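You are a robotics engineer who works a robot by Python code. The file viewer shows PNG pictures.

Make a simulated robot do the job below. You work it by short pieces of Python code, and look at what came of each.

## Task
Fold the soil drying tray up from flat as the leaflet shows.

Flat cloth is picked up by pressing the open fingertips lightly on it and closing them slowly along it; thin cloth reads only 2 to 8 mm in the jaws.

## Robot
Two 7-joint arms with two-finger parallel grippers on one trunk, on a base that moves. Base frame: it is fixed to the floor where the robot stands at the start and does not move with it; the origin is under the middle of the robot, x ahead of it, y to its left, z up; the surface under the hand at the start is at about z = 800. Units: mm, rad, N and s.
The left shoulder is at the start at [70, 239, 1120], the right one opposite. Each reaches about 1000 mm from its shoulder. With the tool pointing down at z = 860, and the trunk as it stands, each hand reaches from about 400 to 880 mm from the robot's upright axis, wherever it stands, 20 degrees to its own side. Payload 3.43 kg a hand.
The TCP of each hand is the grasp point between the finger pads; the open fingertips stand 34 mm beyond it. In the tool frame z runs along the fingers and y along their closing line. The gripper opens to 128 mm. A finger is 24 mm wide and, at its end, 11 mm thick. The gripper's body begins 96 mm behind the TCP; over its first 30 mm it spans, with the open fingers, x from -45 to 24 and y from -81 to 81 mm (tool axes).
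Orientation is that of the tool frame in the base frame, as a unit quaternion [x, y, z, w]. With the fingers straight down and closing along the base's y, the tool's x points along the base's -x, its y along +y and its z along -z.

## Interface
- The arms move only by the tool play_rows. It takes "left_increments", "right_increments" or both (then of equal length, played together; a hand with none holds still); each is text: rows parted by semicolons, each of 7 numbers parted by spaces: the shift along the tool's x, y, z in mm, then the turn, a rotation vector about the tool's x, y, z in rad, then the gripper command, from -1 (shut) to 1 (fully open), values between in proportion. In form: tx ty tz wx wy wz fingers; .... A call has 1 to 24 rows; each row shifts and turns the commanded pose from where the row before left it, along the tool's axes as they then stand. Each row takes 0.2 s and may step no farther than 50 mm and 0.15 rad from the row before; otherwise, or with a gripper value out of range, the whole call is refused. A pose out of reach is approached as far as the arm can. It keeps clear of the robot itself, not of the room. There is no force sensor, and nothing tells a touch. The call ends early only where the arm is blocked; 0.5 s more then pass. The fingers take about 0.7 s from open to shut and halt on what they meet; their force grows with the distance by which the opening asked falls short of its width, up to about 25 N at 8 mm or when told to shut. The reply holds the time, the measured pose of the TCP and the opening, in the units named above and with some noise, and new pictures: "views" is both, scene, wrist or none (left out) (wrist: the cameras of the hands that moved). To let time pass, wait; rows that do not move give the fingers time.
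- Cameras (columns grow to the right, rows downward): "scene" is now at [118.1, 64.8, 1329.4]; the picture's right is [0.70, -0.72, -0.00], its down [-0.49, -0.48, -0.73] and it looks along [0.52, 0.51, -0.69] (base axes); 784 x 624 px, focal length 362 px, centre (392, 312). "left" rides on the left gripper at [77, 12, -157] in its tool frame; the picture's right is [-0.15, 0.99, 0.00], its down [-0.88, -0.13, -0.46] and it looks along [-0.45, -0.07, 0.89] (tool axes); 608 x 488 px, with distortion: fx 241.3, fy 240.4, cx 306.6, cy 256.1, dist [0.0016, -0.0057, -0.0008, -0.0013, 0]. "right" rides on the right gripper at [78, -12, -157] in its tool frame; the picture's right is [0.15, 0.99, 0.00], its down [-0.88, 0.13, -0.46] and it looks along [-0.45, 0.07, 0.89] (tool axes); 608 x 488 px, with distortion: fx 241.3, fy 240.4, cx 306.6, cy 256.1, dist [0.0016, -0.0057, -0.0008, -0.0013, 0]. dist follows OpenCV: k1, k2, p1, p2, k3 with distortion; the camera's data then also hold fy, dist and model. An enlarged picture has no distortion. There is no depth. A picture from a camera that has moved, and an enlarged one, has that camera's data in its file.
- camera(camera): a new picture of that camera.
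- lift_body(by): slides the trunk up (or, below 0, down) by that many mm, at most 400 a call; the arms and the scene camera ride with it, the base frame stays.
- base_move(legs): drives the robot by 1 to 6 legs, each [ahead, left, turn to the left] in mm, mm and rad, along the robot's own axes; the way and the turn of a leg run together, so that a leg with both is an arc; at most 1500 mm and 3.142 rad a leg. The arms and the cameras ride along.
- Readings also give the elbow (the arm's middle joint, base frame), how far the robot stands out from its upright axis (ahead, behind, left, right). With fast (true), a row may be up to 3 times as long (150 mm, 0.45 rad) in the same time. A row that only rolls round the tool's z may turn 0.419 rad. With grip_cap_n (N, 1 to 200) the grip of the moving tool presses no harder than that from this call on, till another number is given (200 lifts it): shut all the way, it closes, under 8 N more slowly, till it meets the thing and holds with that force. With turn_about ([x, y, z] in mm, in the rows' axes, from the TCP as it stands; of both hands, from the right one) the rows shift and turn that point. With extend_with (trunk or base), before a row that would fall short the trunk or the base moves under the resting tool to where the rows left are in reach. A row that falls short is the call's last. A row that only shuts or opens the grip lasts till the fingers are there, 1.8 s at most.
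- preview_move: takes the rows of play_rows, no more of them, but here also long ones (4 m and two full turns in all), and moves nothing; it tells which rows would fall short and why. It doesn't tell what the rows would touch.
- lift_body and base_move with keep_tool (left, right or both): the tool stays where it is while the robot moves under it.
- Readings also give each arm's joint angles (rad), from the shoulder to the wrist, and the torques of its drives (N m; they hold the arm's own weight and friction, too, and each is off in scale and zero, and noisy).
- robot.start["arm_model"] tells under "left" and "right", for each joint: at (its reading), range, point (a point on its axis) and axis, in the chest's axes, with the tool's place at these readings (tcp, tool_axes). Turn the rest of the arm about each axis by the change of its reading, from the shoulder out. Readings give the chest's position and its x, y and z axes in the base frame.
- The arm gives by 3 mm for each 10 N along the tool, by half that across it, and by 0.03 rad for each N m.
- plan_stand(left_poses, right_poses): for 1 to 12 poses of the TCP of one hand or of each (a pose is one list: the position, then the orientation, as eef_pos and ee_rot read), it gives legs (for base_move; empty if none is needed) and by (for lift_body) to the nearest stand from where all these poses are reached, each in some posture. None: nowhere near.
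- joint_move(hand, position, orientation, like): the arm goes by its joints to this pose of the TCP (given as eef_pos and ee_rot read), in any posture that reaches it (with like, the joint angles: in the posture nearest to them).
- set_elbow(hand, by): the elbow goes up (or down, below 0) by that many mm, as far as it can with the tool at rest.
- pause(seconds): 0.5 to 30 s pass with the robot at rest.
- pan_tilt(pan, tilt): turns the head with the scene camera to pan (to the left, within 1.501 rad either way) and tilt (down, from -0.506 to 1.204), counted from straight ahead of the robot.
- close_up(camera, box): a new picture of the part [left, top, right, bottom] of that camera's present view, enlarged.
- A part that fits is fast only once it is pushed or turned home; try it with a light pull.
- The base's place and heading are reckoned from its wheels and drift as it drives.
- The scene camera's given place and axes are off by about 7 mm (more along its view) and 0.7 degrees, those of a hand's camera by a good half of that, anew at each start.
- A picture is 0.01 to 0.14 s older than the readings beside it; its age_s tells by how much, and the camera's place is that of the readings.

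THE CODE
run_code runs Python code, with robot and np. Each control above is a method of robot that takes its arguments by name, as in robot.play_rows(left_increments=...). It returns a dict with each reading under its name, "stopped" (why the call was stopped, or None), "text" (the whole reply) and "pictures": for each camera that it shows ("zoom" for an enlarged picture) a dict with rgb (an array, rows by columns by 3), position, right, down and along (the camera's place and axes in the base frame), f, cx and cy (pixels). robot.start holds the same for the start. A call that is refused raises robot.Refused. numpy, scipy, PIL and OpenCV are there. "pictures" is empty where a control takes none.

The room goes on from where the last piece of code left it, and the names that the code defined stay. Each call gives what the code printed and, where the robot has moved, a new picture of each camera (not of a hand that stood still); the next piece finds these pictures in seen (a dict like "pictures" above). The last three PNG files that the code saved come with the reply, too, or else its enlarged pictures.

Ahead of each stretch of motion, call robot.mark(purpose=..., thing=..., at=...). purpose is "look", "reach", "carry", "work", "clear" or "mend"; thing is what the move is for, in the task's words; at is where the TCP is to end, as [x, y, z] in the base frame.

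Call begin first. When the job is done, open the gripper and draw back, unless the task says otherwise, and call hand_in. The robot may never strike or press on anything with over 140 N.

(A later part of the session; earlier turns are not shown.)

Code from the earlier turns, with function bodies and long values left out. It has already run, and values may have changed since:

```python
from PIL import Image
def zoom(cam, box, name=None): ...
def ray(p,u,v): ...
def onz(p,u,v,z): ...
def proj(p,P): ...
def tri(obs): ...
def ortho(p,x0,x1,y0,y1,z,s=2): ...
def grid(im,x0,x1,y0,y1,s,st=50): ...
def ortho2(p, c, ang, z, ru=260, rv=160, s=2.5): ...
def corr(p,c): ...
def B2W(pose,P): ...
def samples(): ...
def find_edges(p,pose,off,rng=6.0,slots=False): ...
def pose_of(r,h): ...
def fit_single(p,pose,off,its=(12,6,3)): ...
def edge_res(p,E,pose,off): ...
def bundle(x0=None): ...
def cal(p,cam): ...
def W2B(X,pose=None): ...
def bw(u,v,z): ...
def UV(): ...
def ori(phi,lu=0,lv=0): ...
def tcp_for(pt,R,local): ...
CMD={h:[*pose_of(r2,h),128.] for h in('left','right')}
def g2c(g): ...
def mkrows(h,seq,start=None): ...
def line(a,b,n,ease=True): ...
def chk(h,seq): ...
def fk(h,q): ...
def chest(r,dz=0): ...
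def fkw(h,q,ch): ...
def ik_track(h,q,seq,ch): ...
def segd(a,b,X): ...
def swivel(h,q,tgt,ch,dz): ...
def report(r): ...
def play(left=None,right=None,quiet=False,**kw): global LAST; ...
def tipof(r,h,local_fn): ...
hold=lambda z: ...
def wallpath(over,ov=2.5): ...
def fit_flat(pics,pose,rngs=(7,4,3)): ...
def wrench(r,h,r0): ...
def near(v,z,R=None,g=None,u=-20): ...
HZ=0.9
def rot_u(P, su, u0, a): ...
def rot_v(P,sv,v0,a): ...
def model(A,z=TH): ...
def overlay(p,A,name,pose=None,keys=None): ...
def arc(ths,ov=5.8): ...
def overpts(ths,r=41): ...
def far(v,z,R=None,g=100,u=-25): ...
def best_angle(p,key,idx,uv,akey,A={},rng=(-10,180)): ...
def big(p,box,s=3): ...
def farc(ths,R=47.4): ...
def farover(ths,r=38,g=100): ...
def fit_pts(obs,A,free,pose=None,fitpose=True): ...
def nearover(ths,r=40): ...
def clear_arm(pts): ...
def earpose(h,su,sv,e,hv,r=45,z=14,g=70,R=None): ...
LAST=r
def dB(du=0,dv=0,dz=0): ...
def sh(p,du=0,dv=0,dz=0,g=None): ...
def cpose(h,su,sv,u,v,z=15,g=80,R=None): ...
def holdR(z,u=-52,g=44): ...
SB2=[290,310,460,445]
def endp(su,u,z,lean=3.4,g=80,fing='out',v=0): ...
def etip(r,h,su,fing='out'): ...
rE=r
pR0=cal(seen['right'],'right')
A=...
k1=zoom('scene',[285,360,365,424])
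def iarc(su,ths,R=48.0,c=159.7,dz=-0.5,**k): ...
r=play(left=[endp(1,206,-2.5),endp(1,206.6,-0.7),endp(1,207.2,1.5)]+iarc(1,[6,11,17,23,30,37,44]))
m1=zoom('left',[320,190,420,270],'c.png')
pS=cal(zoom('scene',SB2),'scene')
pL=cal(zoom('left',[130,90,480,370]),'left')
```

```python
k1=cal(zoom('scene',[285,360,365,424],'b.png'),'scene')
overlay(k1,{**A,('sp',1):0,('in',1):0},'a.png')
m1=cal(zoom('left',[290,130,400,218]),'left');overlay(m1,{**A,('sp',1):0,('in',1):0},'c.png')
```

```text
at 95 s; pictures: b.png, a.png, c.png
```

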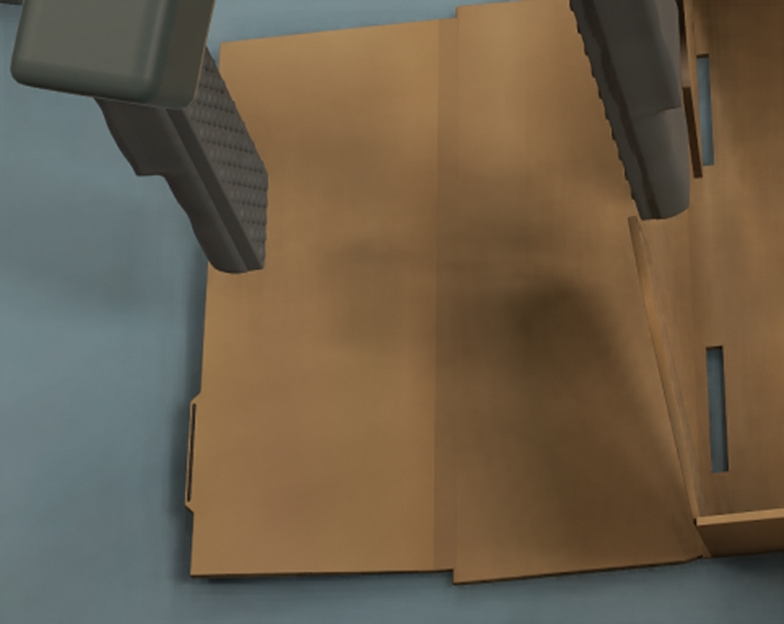

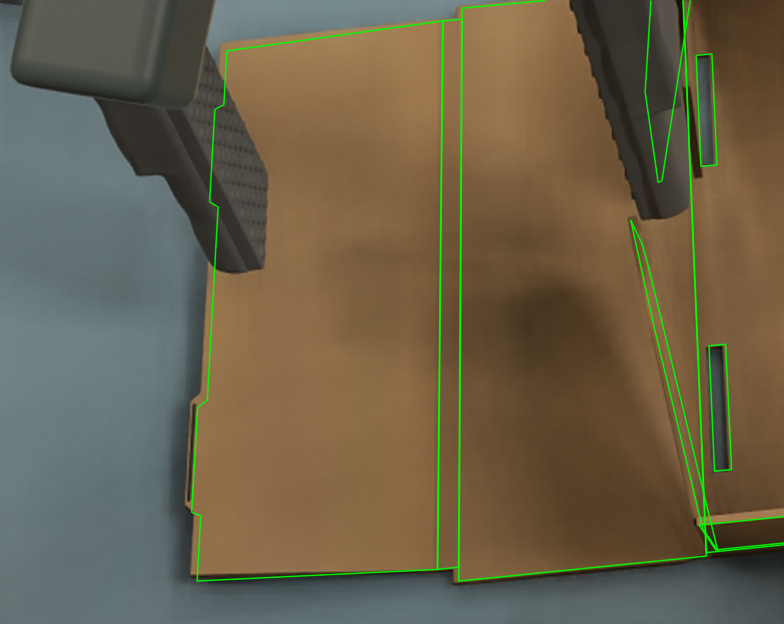

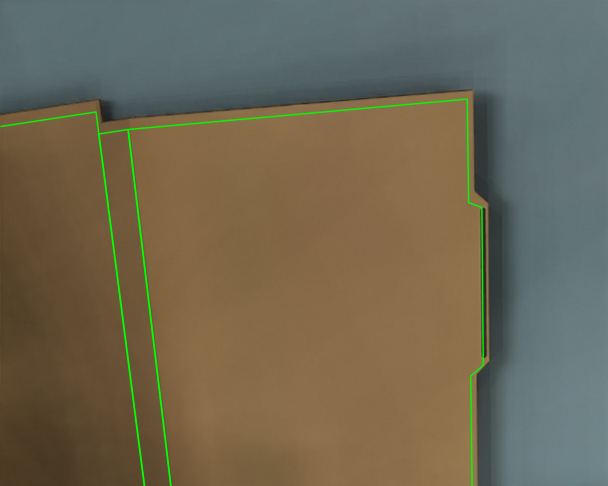

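```python
def farc2(su,ths,ov=4.5,dz=-4.2,c=159.7,**k): return [endp(su,c+52.6*np.cos(t)+0.75*np.sin(t)-ov,52.9*np.sin(t)+dz,**k) for t in np.radians(ths)]
robot.mark(purpose="mend", thing="left end flap of the tray", at=farc2(1,[28])[0][0].tolist())
seq=[endp(1,u,z) for u,z in((203,30),(213,20),(216,9),(215,1),(213.5,-1.8),(210.5,-1.8),(208,-1.8),(207.8,-1.5))]
r=play(left=seq+farc2(1,[6,10,15,21,28]))
print(etip(r,'left',1),etip(r,'left',1,'in'),wrench(r,'left',rE))
A['sp',1]=14;A['in',1]=14
m1=zoom('left',[320,190,420,270],'c.png')
k1=cal(zoom('scene',[285,355,365,419]),'scene');overlay(k1,A,'a.png')
```

```text
left tcp [167.   -1.5  58.7] err [ 2.9 -1.5  1.8] rot [-0.002  0.013  0.005] gap 81.6 / 80 elb [ 496. -100.  359.] clr 
    q [1.119, 0.651, -1.583, 1.873, 1.143, -1.365, 1.363] tau [22.91, -3.39, 8.82, 4.78, 0.37, 2.41, 0.14]
right tcp [-55.8   2.3  37.7] err [-3.2  0.6  9.8] rot [-0.003  0.006  0.002] gap 45.4 / 44.0 elb [-417. -158.  401.] clr 69
    q [1.279, 0.555, -1.887, 1.688, -1.655, 0.771, -0.572] tau [16.24, 0.72, 4.8, 0.69, -0.73, -0.07, -0.36]
t 98.1 chest z 1320.2 stopped None
[206.2002  -1.5896  22.8538] [124.6883  -1.1511  26.6188] [9.2 0.5 0.2]
at 98 s; pictures: scene, left, c.png, a.png
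```

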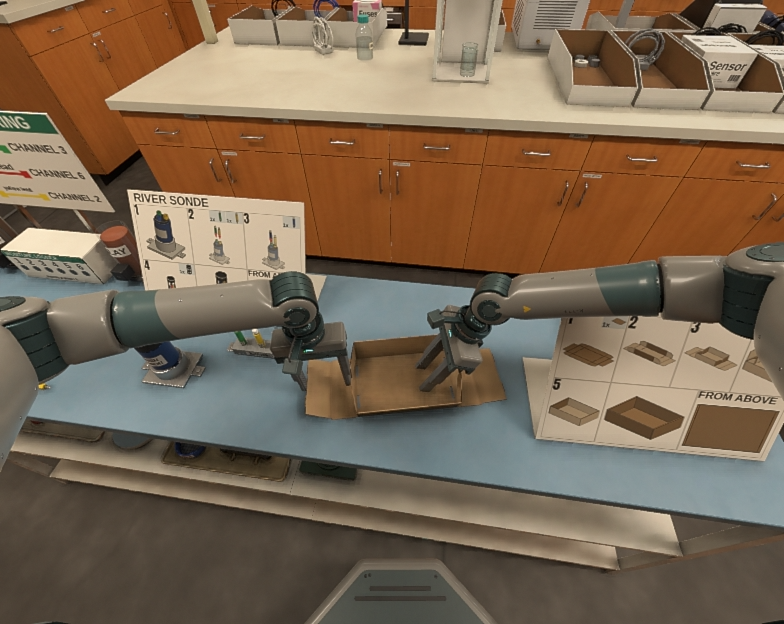

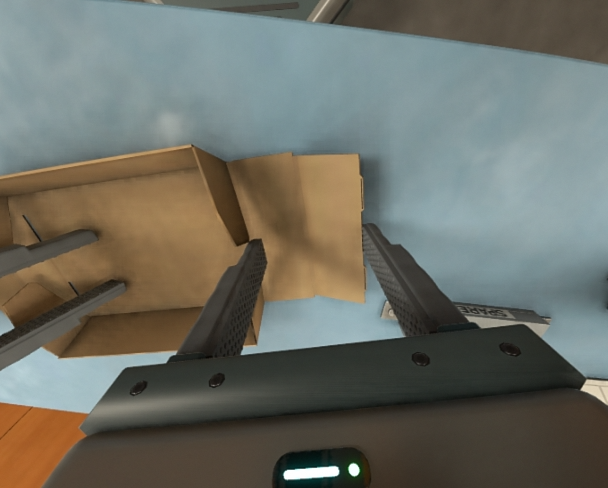

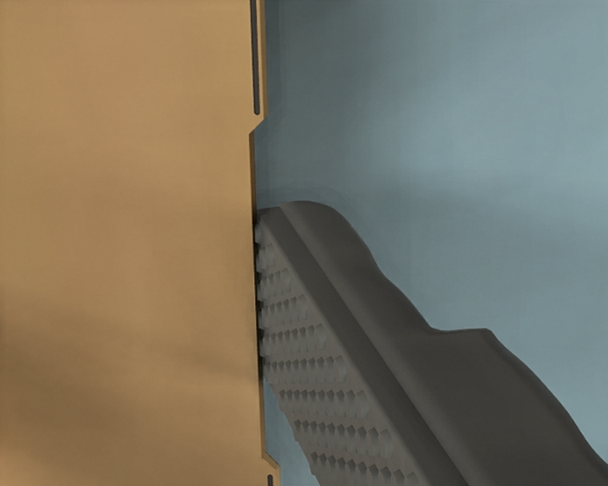

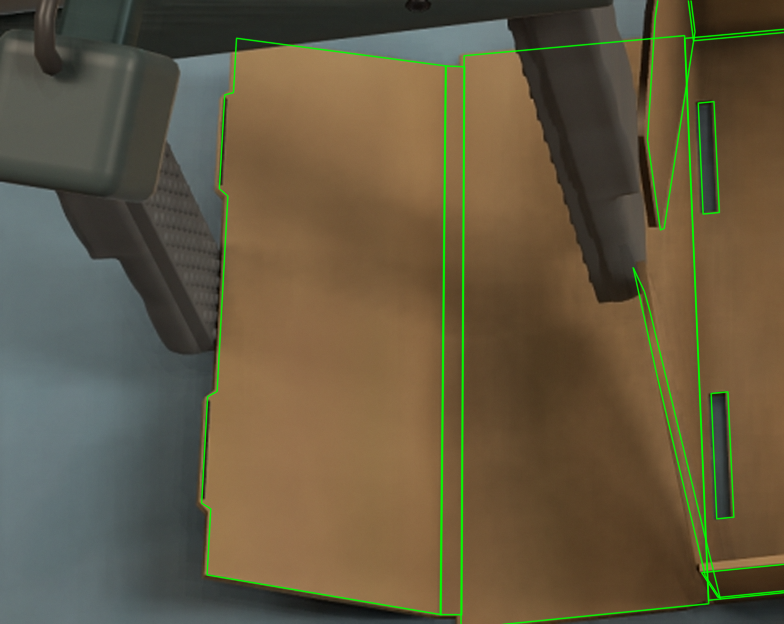

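```python
robot.mark(purpose="work", thing="left end flap of the tray", at=endp(1,163,33)[0].tolist())
seq=farc2(1,[35,43,51],ov=4.0)+[endp(1,181.5,37,lean=5.5),endp(1,172.5,35.5,lean=8),endp(1,164,33,lean=10)]
r=play(left=seq)
print(etip(r,'left',1),etip(r,'left',1,'in'),wrench(r,'left',rE))
A['sp',1]=42;A['in',1]=42
pS=cal(zoom('scene',SB2),'scene');overlay(pS,A,'a.png')
pL=cal(zoom('left',[130,90,480,370]),'left');overlay(pL,A,'b.png')
```

```text
left tcp [131.6   0.8  74.4] err [1.1 0.8 1. ] rot [-0.003  0.006  0.003] gap 80.3 / 80 elb [491. -99. 360.] clr 
    q [1.101, 0.644, -1.525, 1.892, 1.169, -1.297, 1.36] tau [22.91, 0.54, 8.39, 3.07, -0.03, 1.03, 0.05]
right tcp [-55.9   2.4  37.7] err [-3.3  0.6  9.8] rot [-0.003  0.009  0.002] gap 45.4 / 44.0 elb [-417. -158.  401.] clr 69
    q [1.278, 0.555, -1.885, 1.689, -1.655, 0.77, -0.572] tau [15.74, 0.26, 4.18, 0.12, -0.64, 0.28, -0.09]
t 100.0 chest z 1320.1 stopped None
[165.5162   0.8111  34.147 ] [86.3542  0.9983 47.6167] [ 3.  -0.  -0.5]
at 100 s; pictures: scene, left, a.png, b.png
```

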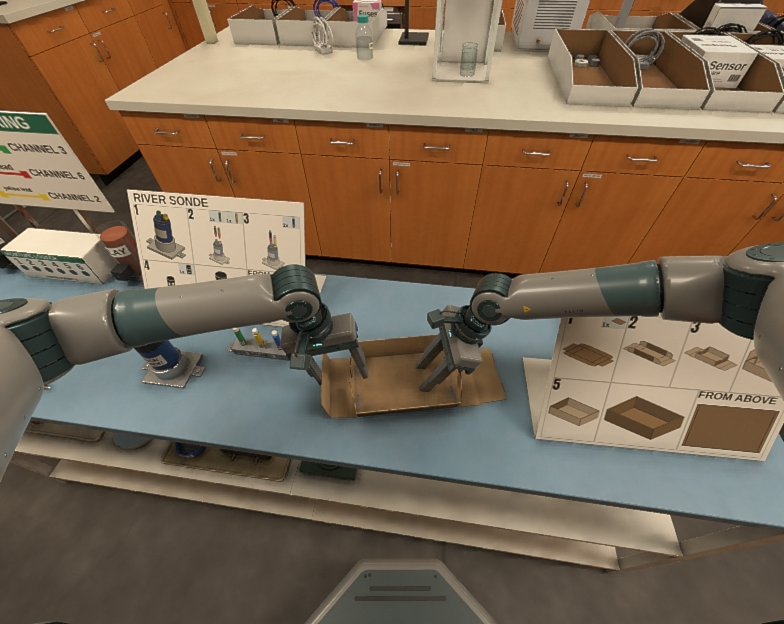

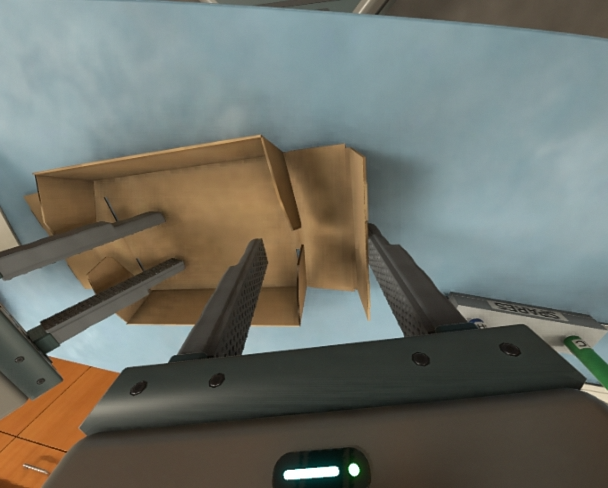

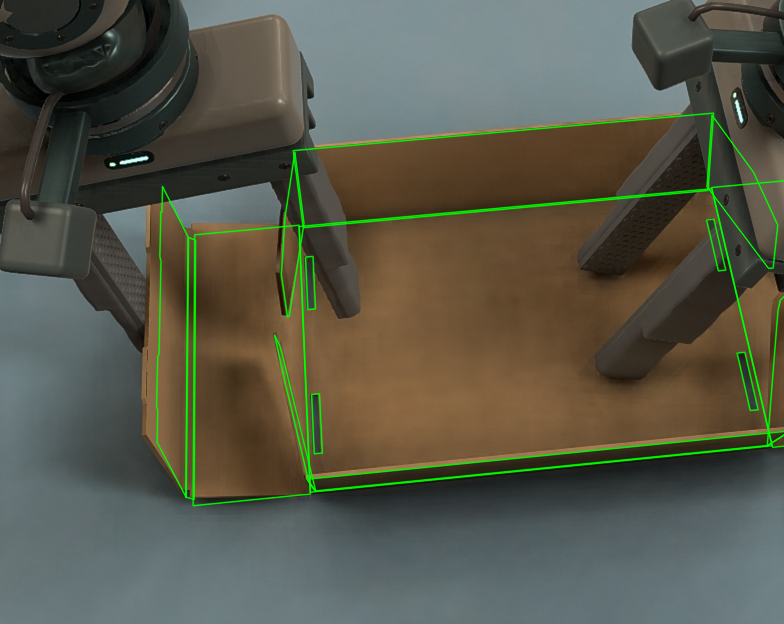

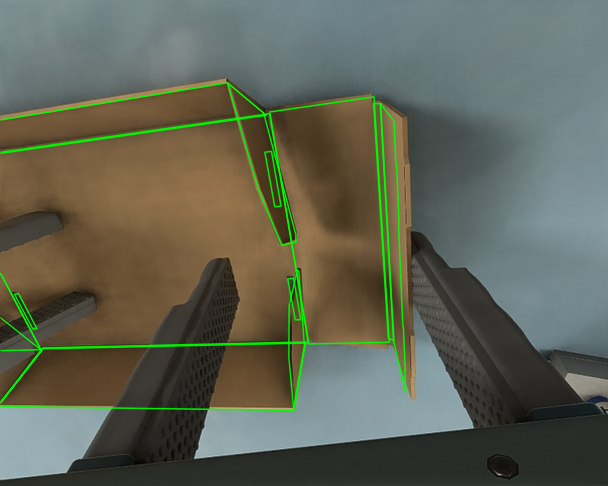

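```python
def cpt(al,be,r):
    "point on the inner wall's outer face (|u|,z)"
    a=np.radians(al);s=np.radians(al+be/2);g=np.radians(al+be);e=lambda t:np.array([np.cos(t),np.sin(t)])
    return np.array([105.2,HZ])+52.3*e(a)+4.5*e(s)+r*e(g)+0.8*np.array([np.sin(g),-np.cos(g)])
plan=[(13,76,23.5,11,74),(23,79,24,12,62),(36,82,25,13,50),(50,85,26,14,40),(63,87,27,15,34),(75,88,27.5,15,32),(85,88,28,15,32),(90,87,28,15,32)]
seq=[]
for al,be,rr_,ln,g in plan:
    u,z=cpt(al,be,rr_);seq.append(endp(1,u-0.8,z-1.2+(1.5 if al>80 else 0),lean=ln,g=g));print(al,be,round(u,1),round(z,1))
def lagg(seq,h):
    "the gripper acts about one row ahead of the arm: delay its commands"
    g=[CMD[h][2]]+[p[2] for p in seq];return [[p[0],p[1],g[i]] for i,p in enumerate(seq)]+([] if g[-1]==g[-2] else [seq[-1]])
robot.mark(purpose="work", thing="left end wall of the tray", at=seq[-1][0].tolist())
r=play(left=lagg(seq,'left'))
print(etip(r,'left',1),etip(r,'left',1,'in'),wrench(r,'left',rE))
A['end',1]=90;A['sp',1]=43;A['in',1]=43;A['e',1,1]=90;A['e',1,-1]=90
pS=cal(zoom('scene',SB2),'scene');overlay(pS,A,'a.png')
pL=cal(zoom('left',[160,110,480,366]),'left');overlay(pL,A,'b.png')
pR=cal(zoom('right',[160,0,500,272],'c.png'),'right')
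```

```text
13 76 160.2 39.6
23 79 151.2 49.0
36 82 137.5 58.5
50 85 120.8 64.4
63 87 104.7 66.0
75 88 90.5 64.2
85 88 79.2 60.7
90 87 74.2 58.7
left tcp [ 66.7   0.1 100.3] err [0.  0.1 4.3] rot [-0.006  0.011  0.003] gap 52.3 / 32 elb [453. -85. 355.] clr 
    q [1.122, 0.543, -1.494, 1.874, 1.189, -1.286, 1.419] tau [21.59, -0.82, 6.75, 2.94, -0.03, 1.47, 0.07]
right tcp [-55.9   2.4  37.7] err [-3.3  0.6  9.8] rot [-0.003  0.009  0.002] gap 45.4 / 44.0 elb [-417. -158.  401.] clr 68
    q [1.278, 0.555, -1.885, 1.688, -1.655, 0.77, -0.572] tau [15.88, 0.63, 4.16, -0.18, -0.67, 0.15, -0.08]
t 102.1 chest z 1319.6 stopped None
[83.6375  0.2802 60.8798] [32.9698  0.3808 73.8434] [ 5.9 -0.1  3.5]
at 103 s; pictures: scene, left, a.png, b.png, c.png
```

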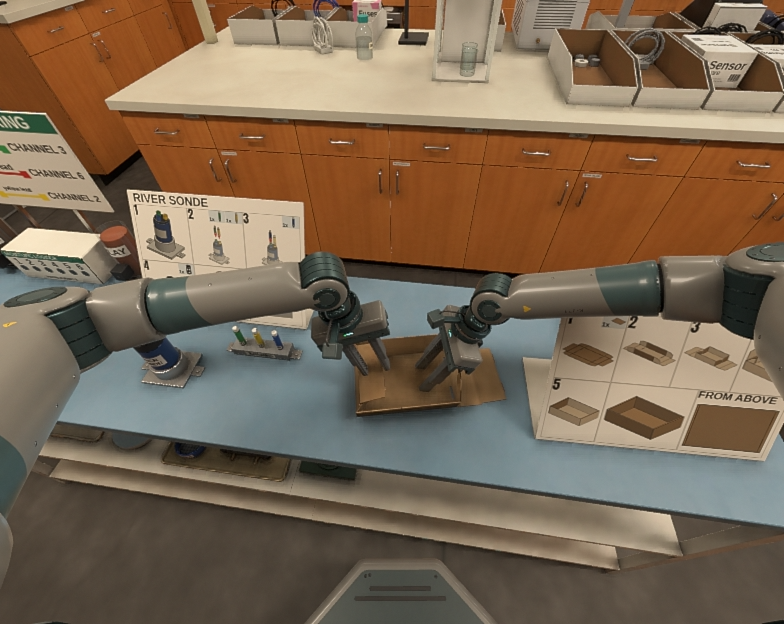

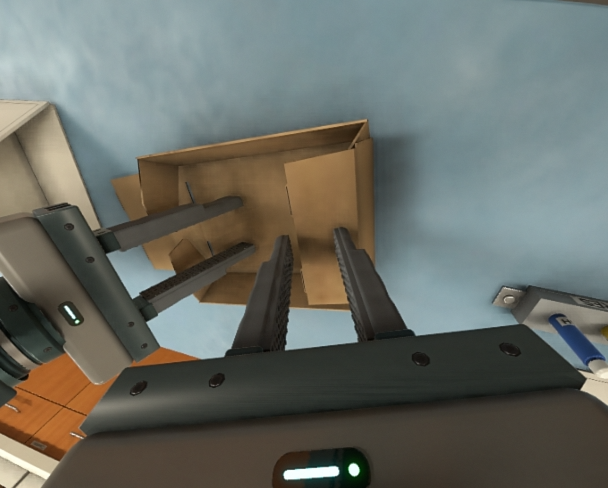

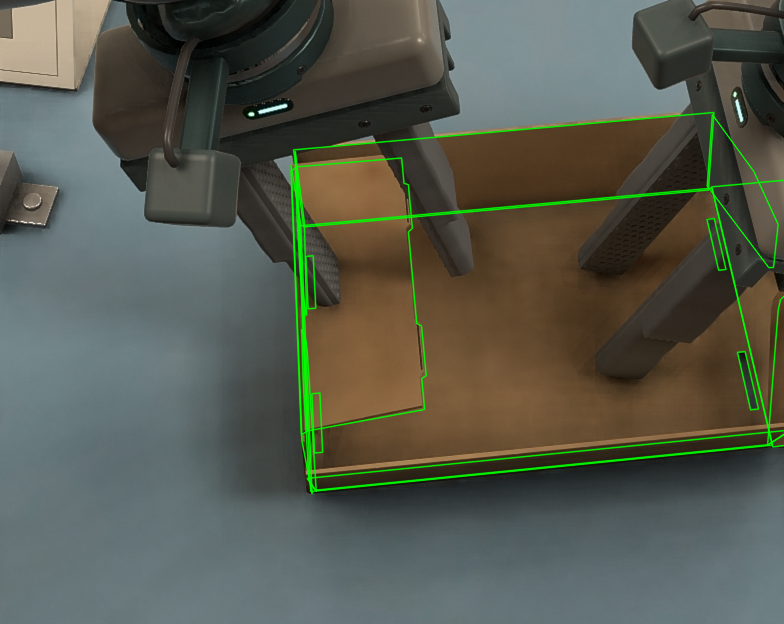

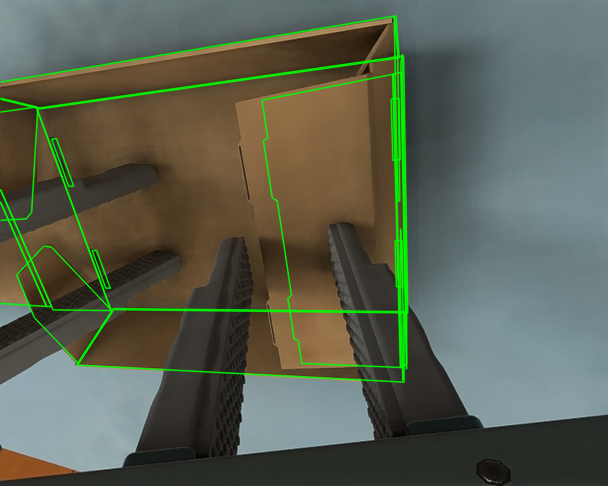

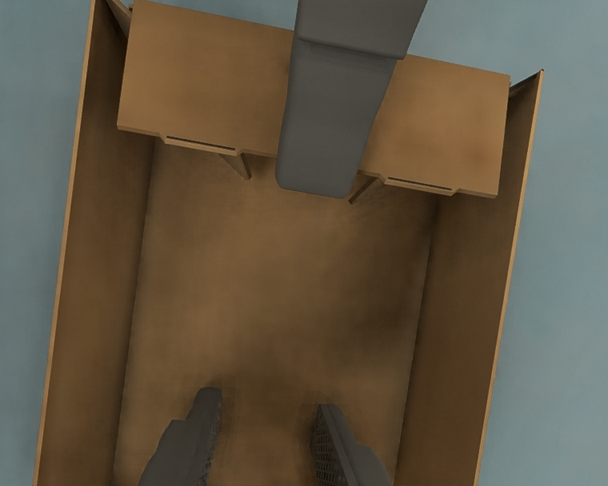

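```python
A1=dict(A)
po,A=fit_pts([(pS,('in',1),10,(424,406)),(pS,('in',1),1,(402,158)),(pS,('in',1),11,(305,427)),(pL,('in',1),10,(236,102)),(pL,('in',1),1,(282,368)),(pL,('in',1),11,(366,77)),(pL,('w',-1),1,(391,23)),
 (pR,('in',1),10,(118,125)),(pR,('in',1),1,(499,192)),(pR,('in',1),0,(510,76)),(pR,('w',1),1,(540,70)),(pS,('w',-1),1,(306,473)),(pS,('w',1),1,(294,150)),(pS,('slot',-1,-1),None,(747,381)),(pS,('w',-1),0,(313,492))],{**A,('end',1):98},[('end',1),('sp',1),('in',1),('w',1),('w',-1)])
for e in(110,120,130):
    M=model({**A,('e',1,1):e,('e',1,-1):e});print(e,proj(pR,B2W(po,M['e',1,-1][1:4])).round().tolist(),proj(pR,B2W(po,M['e',1,1][1:4])).round().tolist())
A['e',1,1]=A['e',1,-1]=118
overlay(pR,A,'a.png',po);overlay(pL,A,'b.png',po);print(model(A)['in',1][[0,1]].round(1),model(A)['end',1].round(1))
zz=zoom('left',[300,105,400,185],'c.png')
```

```text
pose [554.2364 449.8504   0.5164 800.    ] {('w', -1): 73.3, ('w', 1): 76.2, ('e', 1, 1): 90.0, ('e', -1, 1): 74.0, ('e', 1, -1): 90.0, ('e', -1, -1): 76.0, ('sp', 1): 30.5, ('in', 1): 41.1, ('end', 1): 97.7} res [6.4 7.  7.8 3.4 3.3 3.9 2.4 0.9 2.3 1.5 0.3 0.2 0.8 0.4 1.3]
110 [[270.0, 139.0], [276.0, 135.0], [261.0, 78.0]] [[335.0, 155.0], [331.0, 150.0], [365.0, 104.0]]
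120 [[257.0, 161.0], [262.0, 160.0], [244.0, 107.0]] [[341.0, 181.0], [338.0, 178.0], [372.0, 137.0]]
130 [[241.0, 182.0], [244.0, 182.0], [224.0, 134.0]] [[350.0, 205.0], [348.0, 204.0], [384.0, 168.0]]
[[95.3 68.5 55.7]
 [45.6 65.7 65.1]] [[104.6  71.6   0.8]
 [ 97.6  71.6  52.6]
 [ 97.6 -71.6  52.6]
 [104.6 -71.6   0.8]]
at 103 s; pictures: a.png, b.png, c.png
```

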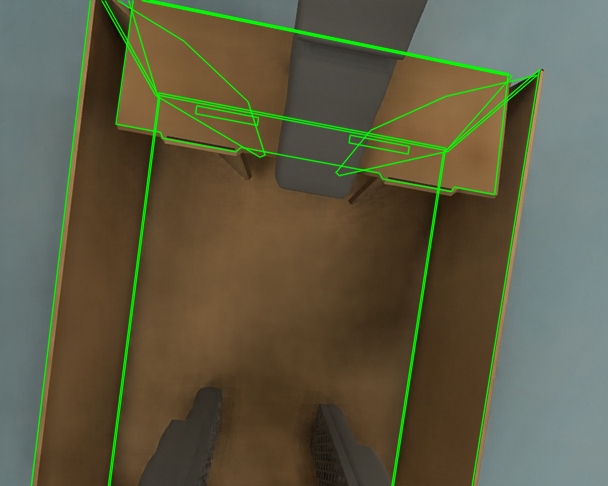

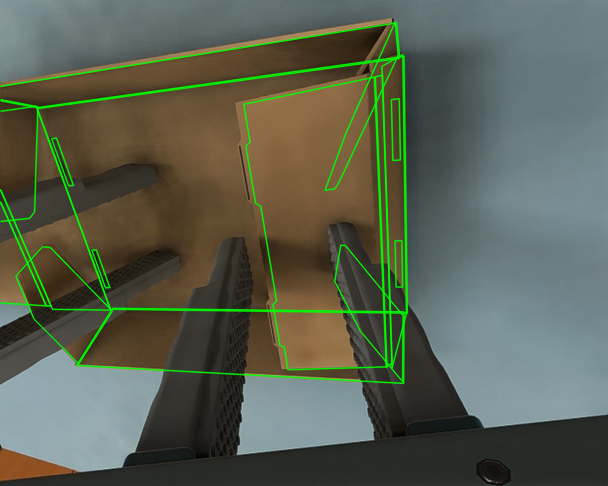

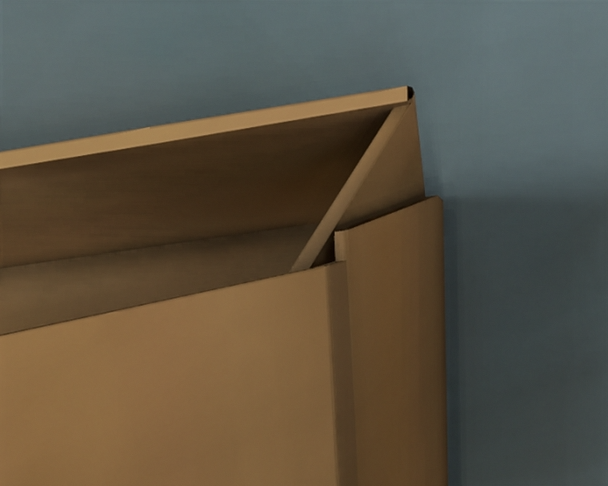

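```python
r=robot.pause(seconds=0.5);LAST=r;report(r);print(etip(r,'left',1),etip(r,'left',1,'in'))
pS=cal(zoom('scene',[320,325,420,425]),'scene');overlay(pS,A,'a.png',keys=['in','floor'])
pL=cal(zoom('left',[160,110,480,366]),'left');overlay(pL,A,'b.png',keys=['in','floor'])
pR=cal(zoom('right',[160,0,500,272]),'right');overlay(pR,A,'c.png',keys=['in','floor'])
```

```text
left tcp [65.6 -0.1 98.4] err [-1.2 -0.1  2.4] rot [-0.003 -0.     0.002] gap 32.7 / 32 elb [453. -84. 353.] clr 
    q [1.115, 0.548, -1.491, 1.873, 1.189, -1.271, 1.412] tau [22.87, 1.34, 7.85, 2.23, -0.26, 0.53, 0.03]
right tcp [-56.    2.5  37.7] err [-3.4  0.7  9.8] rot [-0.003  0.009  0.002] gap 45.4 / 44.0 elb [-417. -158.  401.] clr 68
    q [1.279, 0.555, -1.885, 1.689, -1.655, 0.77, -0.572] tau [15.8, -0.67, 4.88, 0.21, -0.76, 0.36, -0.2]
t 103.9 chest z 1319.5 stopped None
[72.5521  0.0082 61.3235] [40.9705  0.037  69.8025]
at 104 s; pictures: scene, left, a.png, b.png, c.png
```

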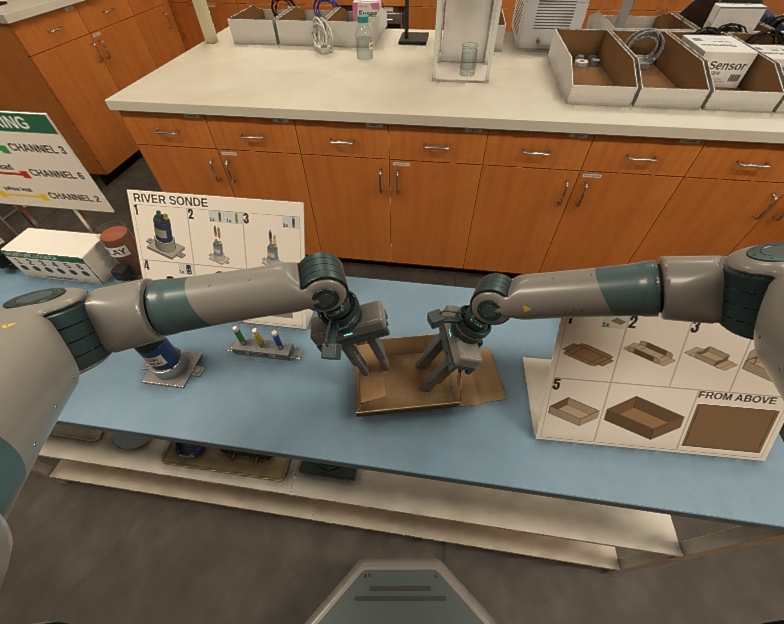

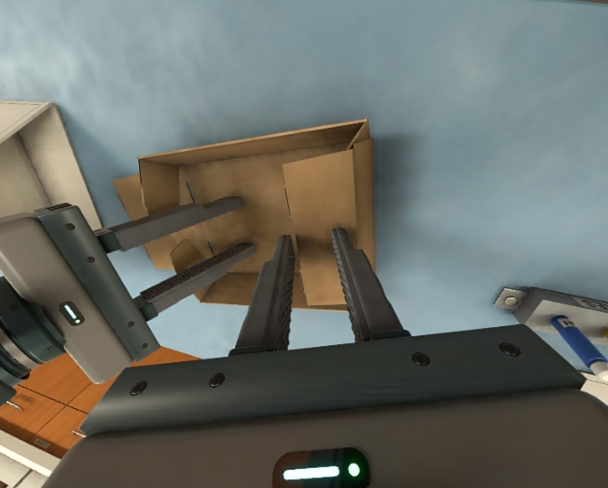

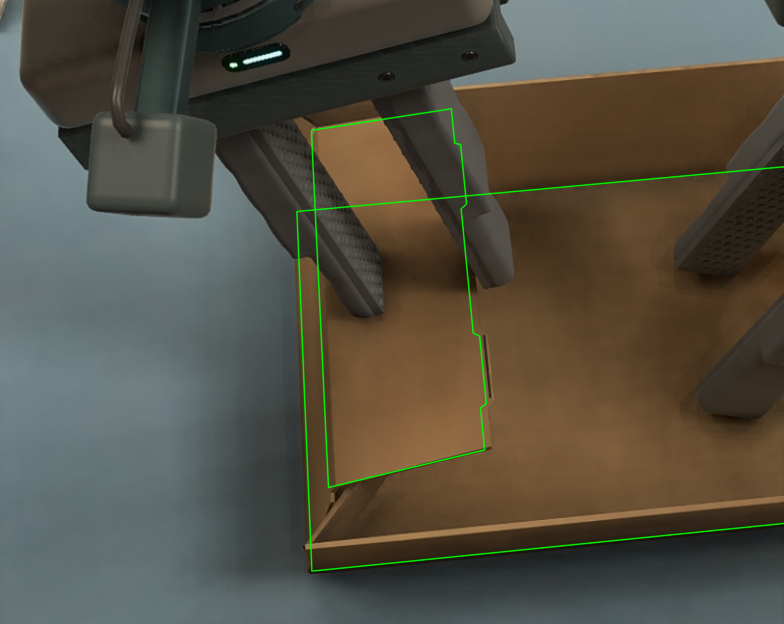

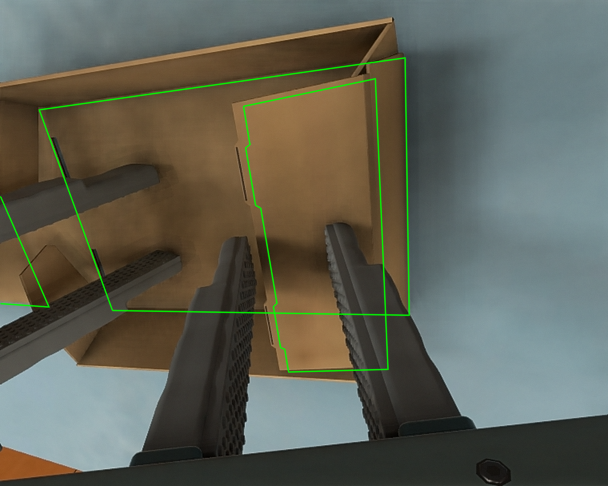

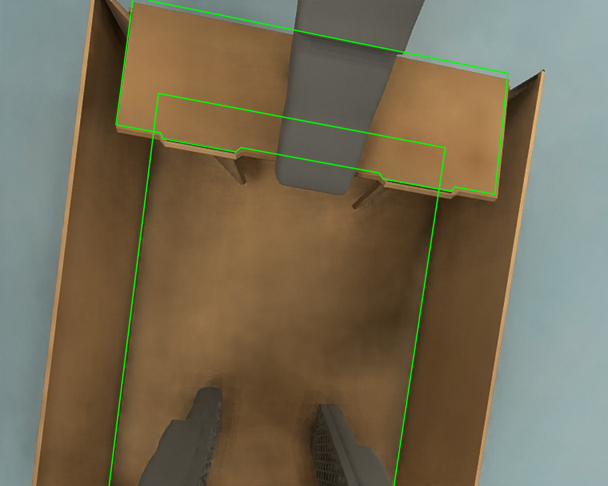

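```python
robot.mark(purpose="work", thing="left inner wall of the tray", at=endp(1,84,58,lean=15,g=0)[0].tolist())
seq=[endp(1,u,z,lean=15,g=g) for u,z,g in((77,58.8,32),(82,58.3,32),(85.5,57.8,25),(85.5,57.8,17),(85.5,57.8,9),(85.5,57.8,1))]
r=play(left=lagg(seq,'left'),grip_cap_n=25)
print(etip(r,'left',1),etip(r,'left',1,'in'),wrench(r,'left',rE))
A['end',1]=88;A['sp',1]=42;A['in',1]=42;A['e',1,1]=A['e',1,-1]=105
def views(keys=None,sb=[320,325,420,425],lb=[160,110,480,366],rb=[160,0,500,272]):
    global pS,pL,pR
    pS=cal(zoom('scene',sb),'scene');overlay(pS,A,'a.png',keys=keys)
    pL=cal(zoom('left',lb),'left');overlay(pL,A,'b.png',keys=keys)
    pR=cal(zoom('right',rb),'right');overlay(pR,A,'c.png',keys=keys)
views(['in','floor','end'])
```

```text
left tcp [92.4 -0.1 95.3] err [-1.4 -0.1  4.5] rot [-0.003 -0.009  0.002] gap 0.0 / 1 elb [482. -95. 358.] clr 
    q [1.117, 0.611, -1.503, 1.895, 1.206, -1.237, 1.375] tau [20.32, 3.83, 5.56, 0.14, -0.83, -0.26, -0.04]
right tcp [-56.    2.5  37.7] err [-3.4  0.7  9.8] rot [-0.002  0.008  0.004] gap 45.4 / 44.0 elb [-415. -157.  401.] clr 68
    q [1.279, 0.555, -1.885, 1.688, -1.653, 0.771, -0.574] tau [15.07, -0.52, 4.54, 0.61, -0.6, 0.48, -0.27]
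t 105.5 chest z 1318.7 stopped None
[83.322   0.0271 62.5361] [83.322   0.0271 62.5361] [-1.1 -2.5  6.8]
at 105 s; pictures: scene, left, a.png, b.png, c.png
```

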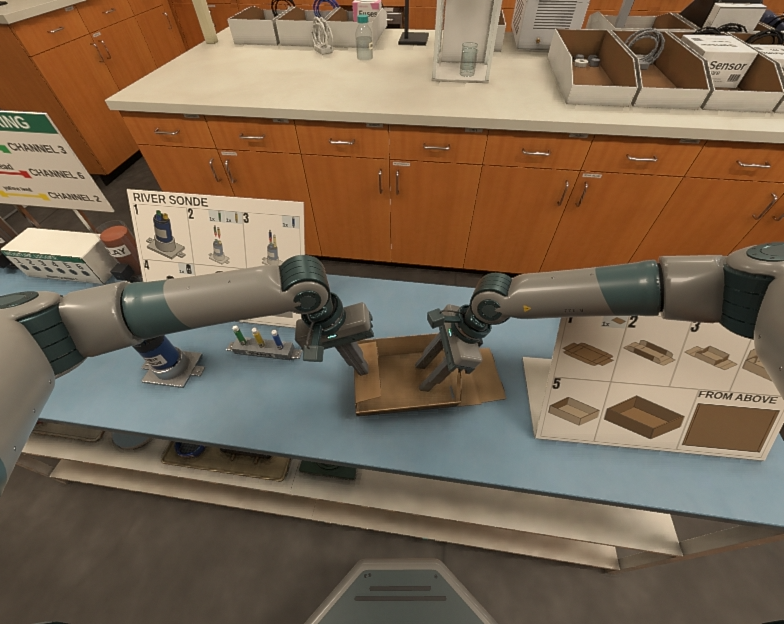

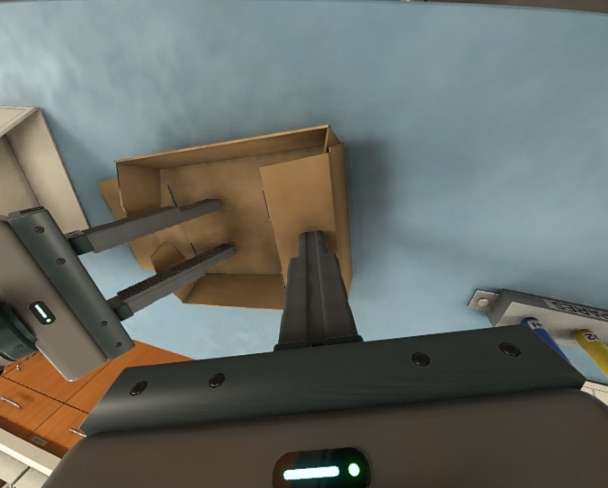

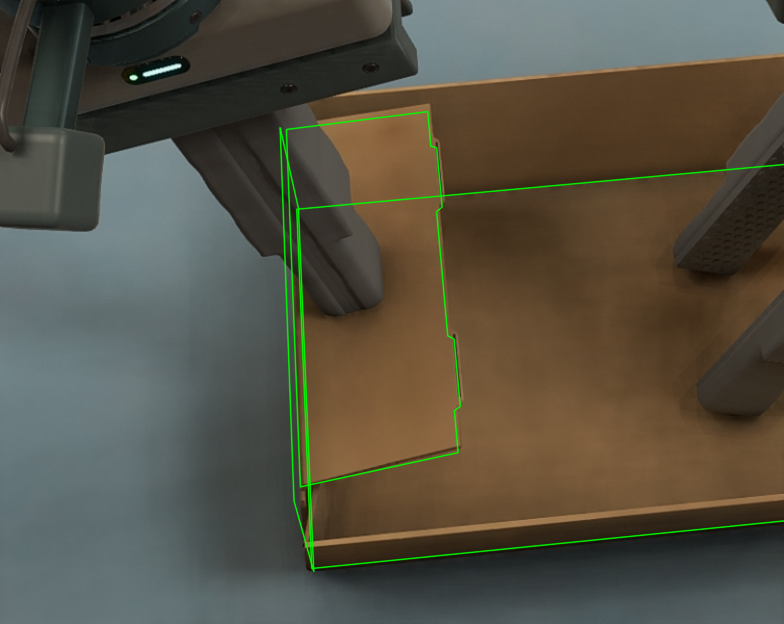

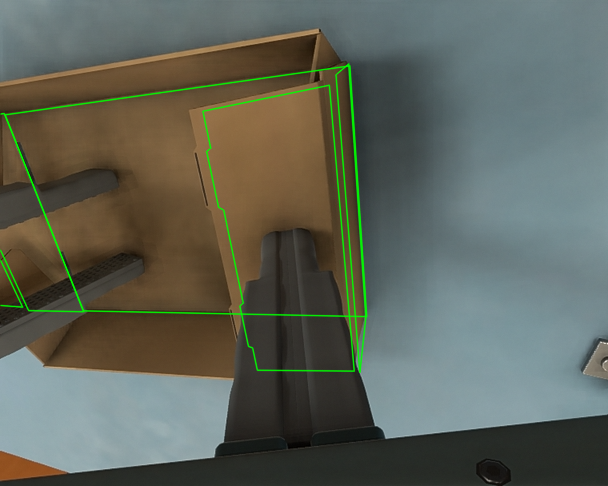

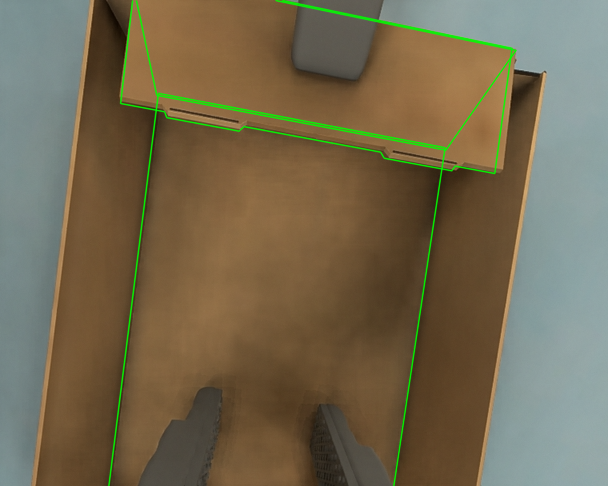

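```python
robot.mark(purpose="work", thing="left inner wall of the tray", at=endp(1,85,37,lean=0,g=22,fing='in')[0].tolist())
ip=lambda u,z,ln,g:endp(1,u,z,lean=ln,g=g,fing='in')
seq=[ip(85,58,10,0),ip(84.5,58.2,4,0),ip(84,58.2,-2,0),ip(84,58,-3,10),ip(84,58,-3,20),ip(84,57.5,-3,30),ip(84,57,-3,30),ip(83.5,51,-2,30),ip(83,43,-1,25),ip(85,34.5,0,22)]
r=play(left=lagg(seq,'left'))
print(etip(r,'left',1),etip(r,'left',1,'in'),wrench(r,'left',rE))
A['end',1]=90;A['sp',1]=70;A['in',1]=70;A['e',1,1]=A['e',1,-1]=90
views(['in','floor','end','w'])
```

```text
left tcp [93.   0.3 90.4] err [-3.   0.3 21.9] rot [-0.004 -0.024 -0.001] gap 22.3 / 22 elb [426. -69. 370.] clr 
    q [1.176, 0.482, -1.573, 1.824, 1.185, -1.459, 1.457] tau [5.42, 2.78, -5.81, -4.38, -1.04, -0.28, -0.01]
right tcp [-55.9   2.1  37.8] err [-3.3  0.4  9.9] rot [-0.006  0.009  0.003] gap 44.8 / 44.0 elb [-415. -152.  398.] clr 70
    q [1.276, 0.552, -1.883, 1.679, -1.649, 0.77, -0.581] tau [14.78, 0.5, 3.38, 1.78, -0.17, 0.93, -0.24]
t 107.9 chest z 1318.7 stopped None
[103.3498   0.4185  56.1441] [81.0562  0.3976 56.6758] [-0.5 -3.2 39.9]
at 108 s; pictures: scene, left, a.png, b.png, c.png
```

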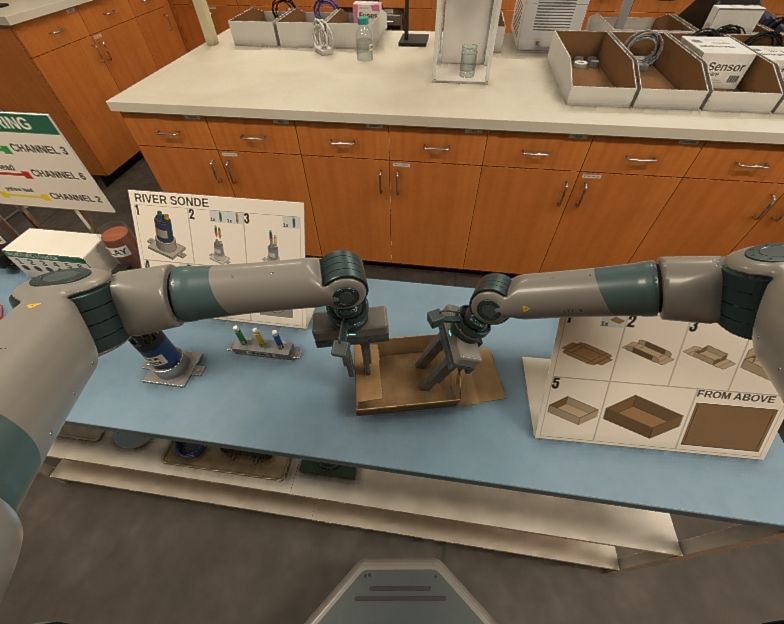

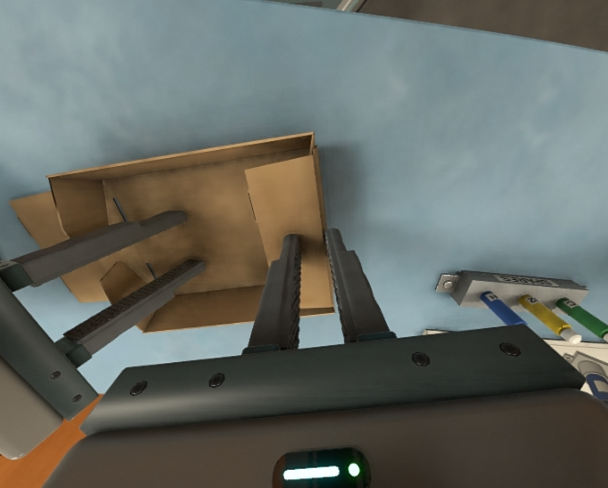

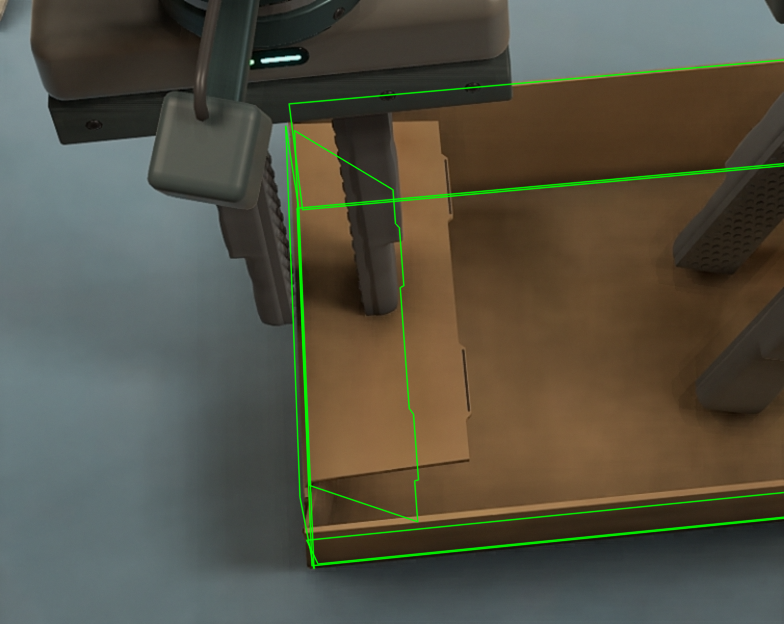

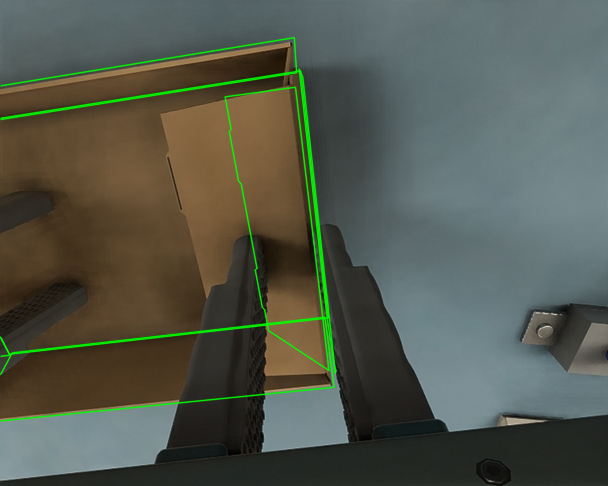

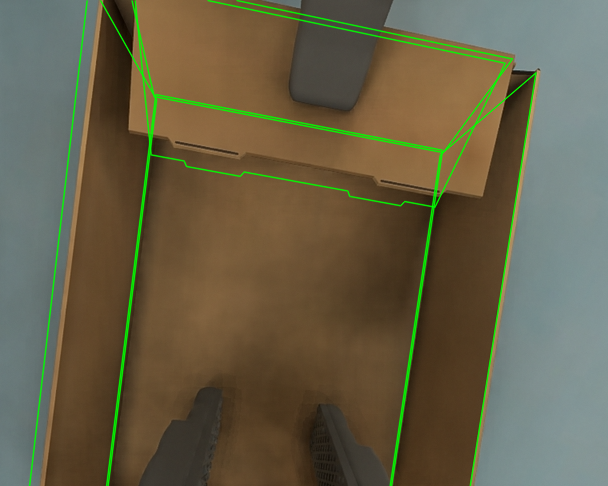

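```python
robot.mark(purpose="mend", thing="left inner wall of the tray", at=ip(84,45,-2,36)[0].tolist())
r=play(left=[ip(84,46,-1,22),ip(83,55,-3,22),ip(83,56.5,-4,22)],quiet=True)
print(etip(r,'left',1),etip(r,'left',1,'in'),wrench(r,'left',rE))
r=play(left=lagg([ip(83,56,-4,29),ip(83,55.5,-4,36),ip(83,55,-4,36),ip(83,50,-3,36),ip(83.5,44,-2,36)],'left'))
print(etip(r,'left',1),etip(r,'left',1,'in'),wrench(r,'left',rE))
A['sp',1]=58;A['in',1]=58;A['w',-1]=80;A['w',1]=80
views(['in','floor','end','w'])
```

```text
[103.4682  -0.2967  60.2921] [81.3151 -0.2272 58.852 ] [ 0.4  1.6 -4.5]
left tcp [98.5  0.2 87.4] err [-1.8  0.2  8.8] rot [-0.002 -0.011 -0.001] gap 35.4 / 36 elb [419. -62. 369.] clr 
    q [1.192, 0.469, -1.6, 1.822, 1.187, -1.489, 1.477] tau [19.63, 1.51, 4.26, 0.03, -0.72, 0.1, 0.0]
right tcp [-56.    2.3  37.7] err [-3.4  0.6  9.8] rot [-0.002  0.008  0.003] gap 44.8 / 44.0 elb [-417. -155.  398.] clr 68
    q [1.279, 0.555, -1.885, 1.688, -1.653, 0.77, -0.574] tau [16.27, 0.47, 4.46, 1.21, -0.54, 0.53, -0.27]
t 110.5 chest z 1319.3 stopped None
[117.0015   0.2744  53.8386] [81.612   0.2258 52.9815] [-0.4 -2.   9. ]
at 111 s; pictures: scene, left, a.png, b.png, c.png
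```

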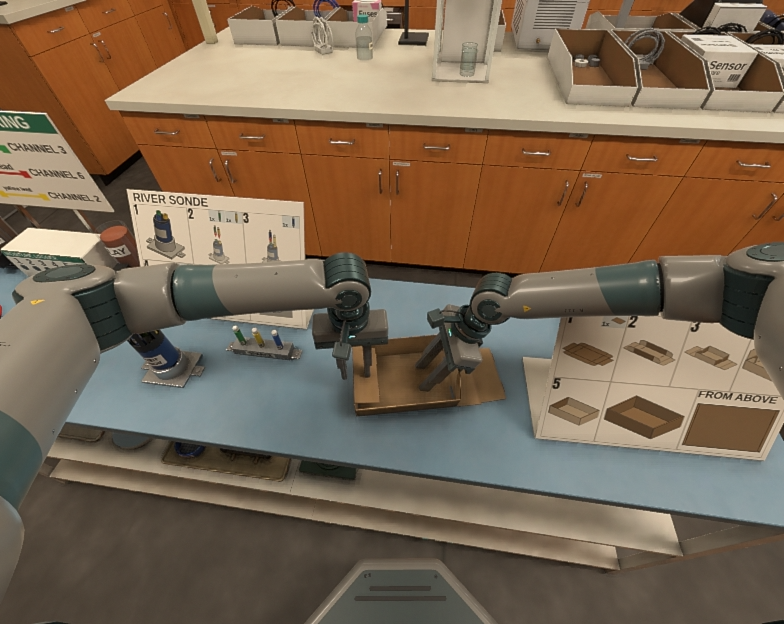

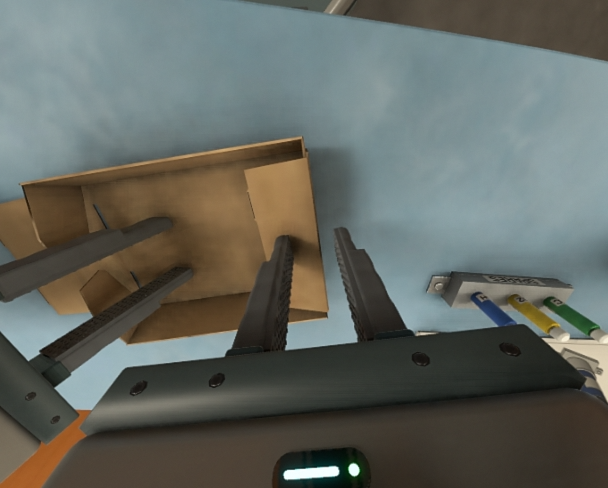

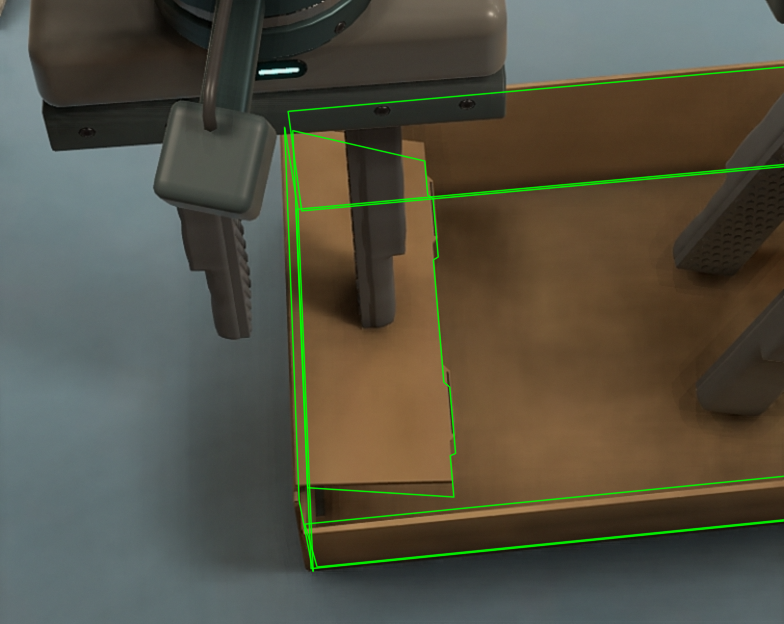

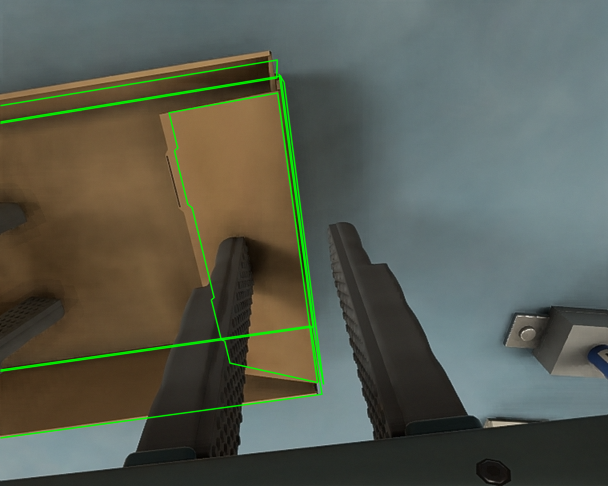

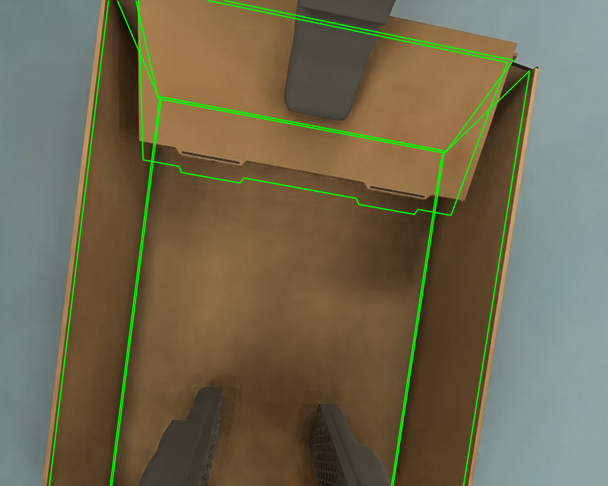

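```python
robot.mark(purpose="work", thing="left inner wall of the tray", at=ip(84,36,0,30)[0].tolist())
r=play(left=[ip(83.5,39,-1.5,36),ip(83.5,34,-1,36),ip(84,30,0,36)])
print(etip(r,'left',1),etip(r,'left',1,'in'),wrench(r,'left',rE))
A['sp',1]=65;A['in',1]=65
views(['in','floor','end','w'])
```

```text
left tcp [97.6  0.9 76.4] err [-4.4  0.9 12.4] rot [-0.003 -0.019 -0.001] gap 35.9 / 36 elb [427. -71. 365.] clr 
    q [1.168, 0.49, -1.592, 1.817, 1.169, -1.44, 1.454] tau [14.43, 3.07, -0.02, -1.47, -0.68, -0.78, 0.05]
right tcp [-56.    2.3  37.7] err [-3.4  0.6  9.8] rot [-0.002  0.008  0.003] gap 44.8 / 44.0 elb [-417. -155.  398.] clr 69
    q [1.278, 0.553, -1.883, 1.686, -1.649, 0.77, -0.576] tau [16.57, 1.51, 3.06, 0.6, -0.74, 0.74, -0.19]
t 112.4 chest z 1318.9 stopped None
[114.8761   1.0594  42.0576] [78.983   1.0081 42.7555] [-3.2 -1.3 19.2]
at 114 s; pictures: scene, left, a.png, b.png, c.png
```

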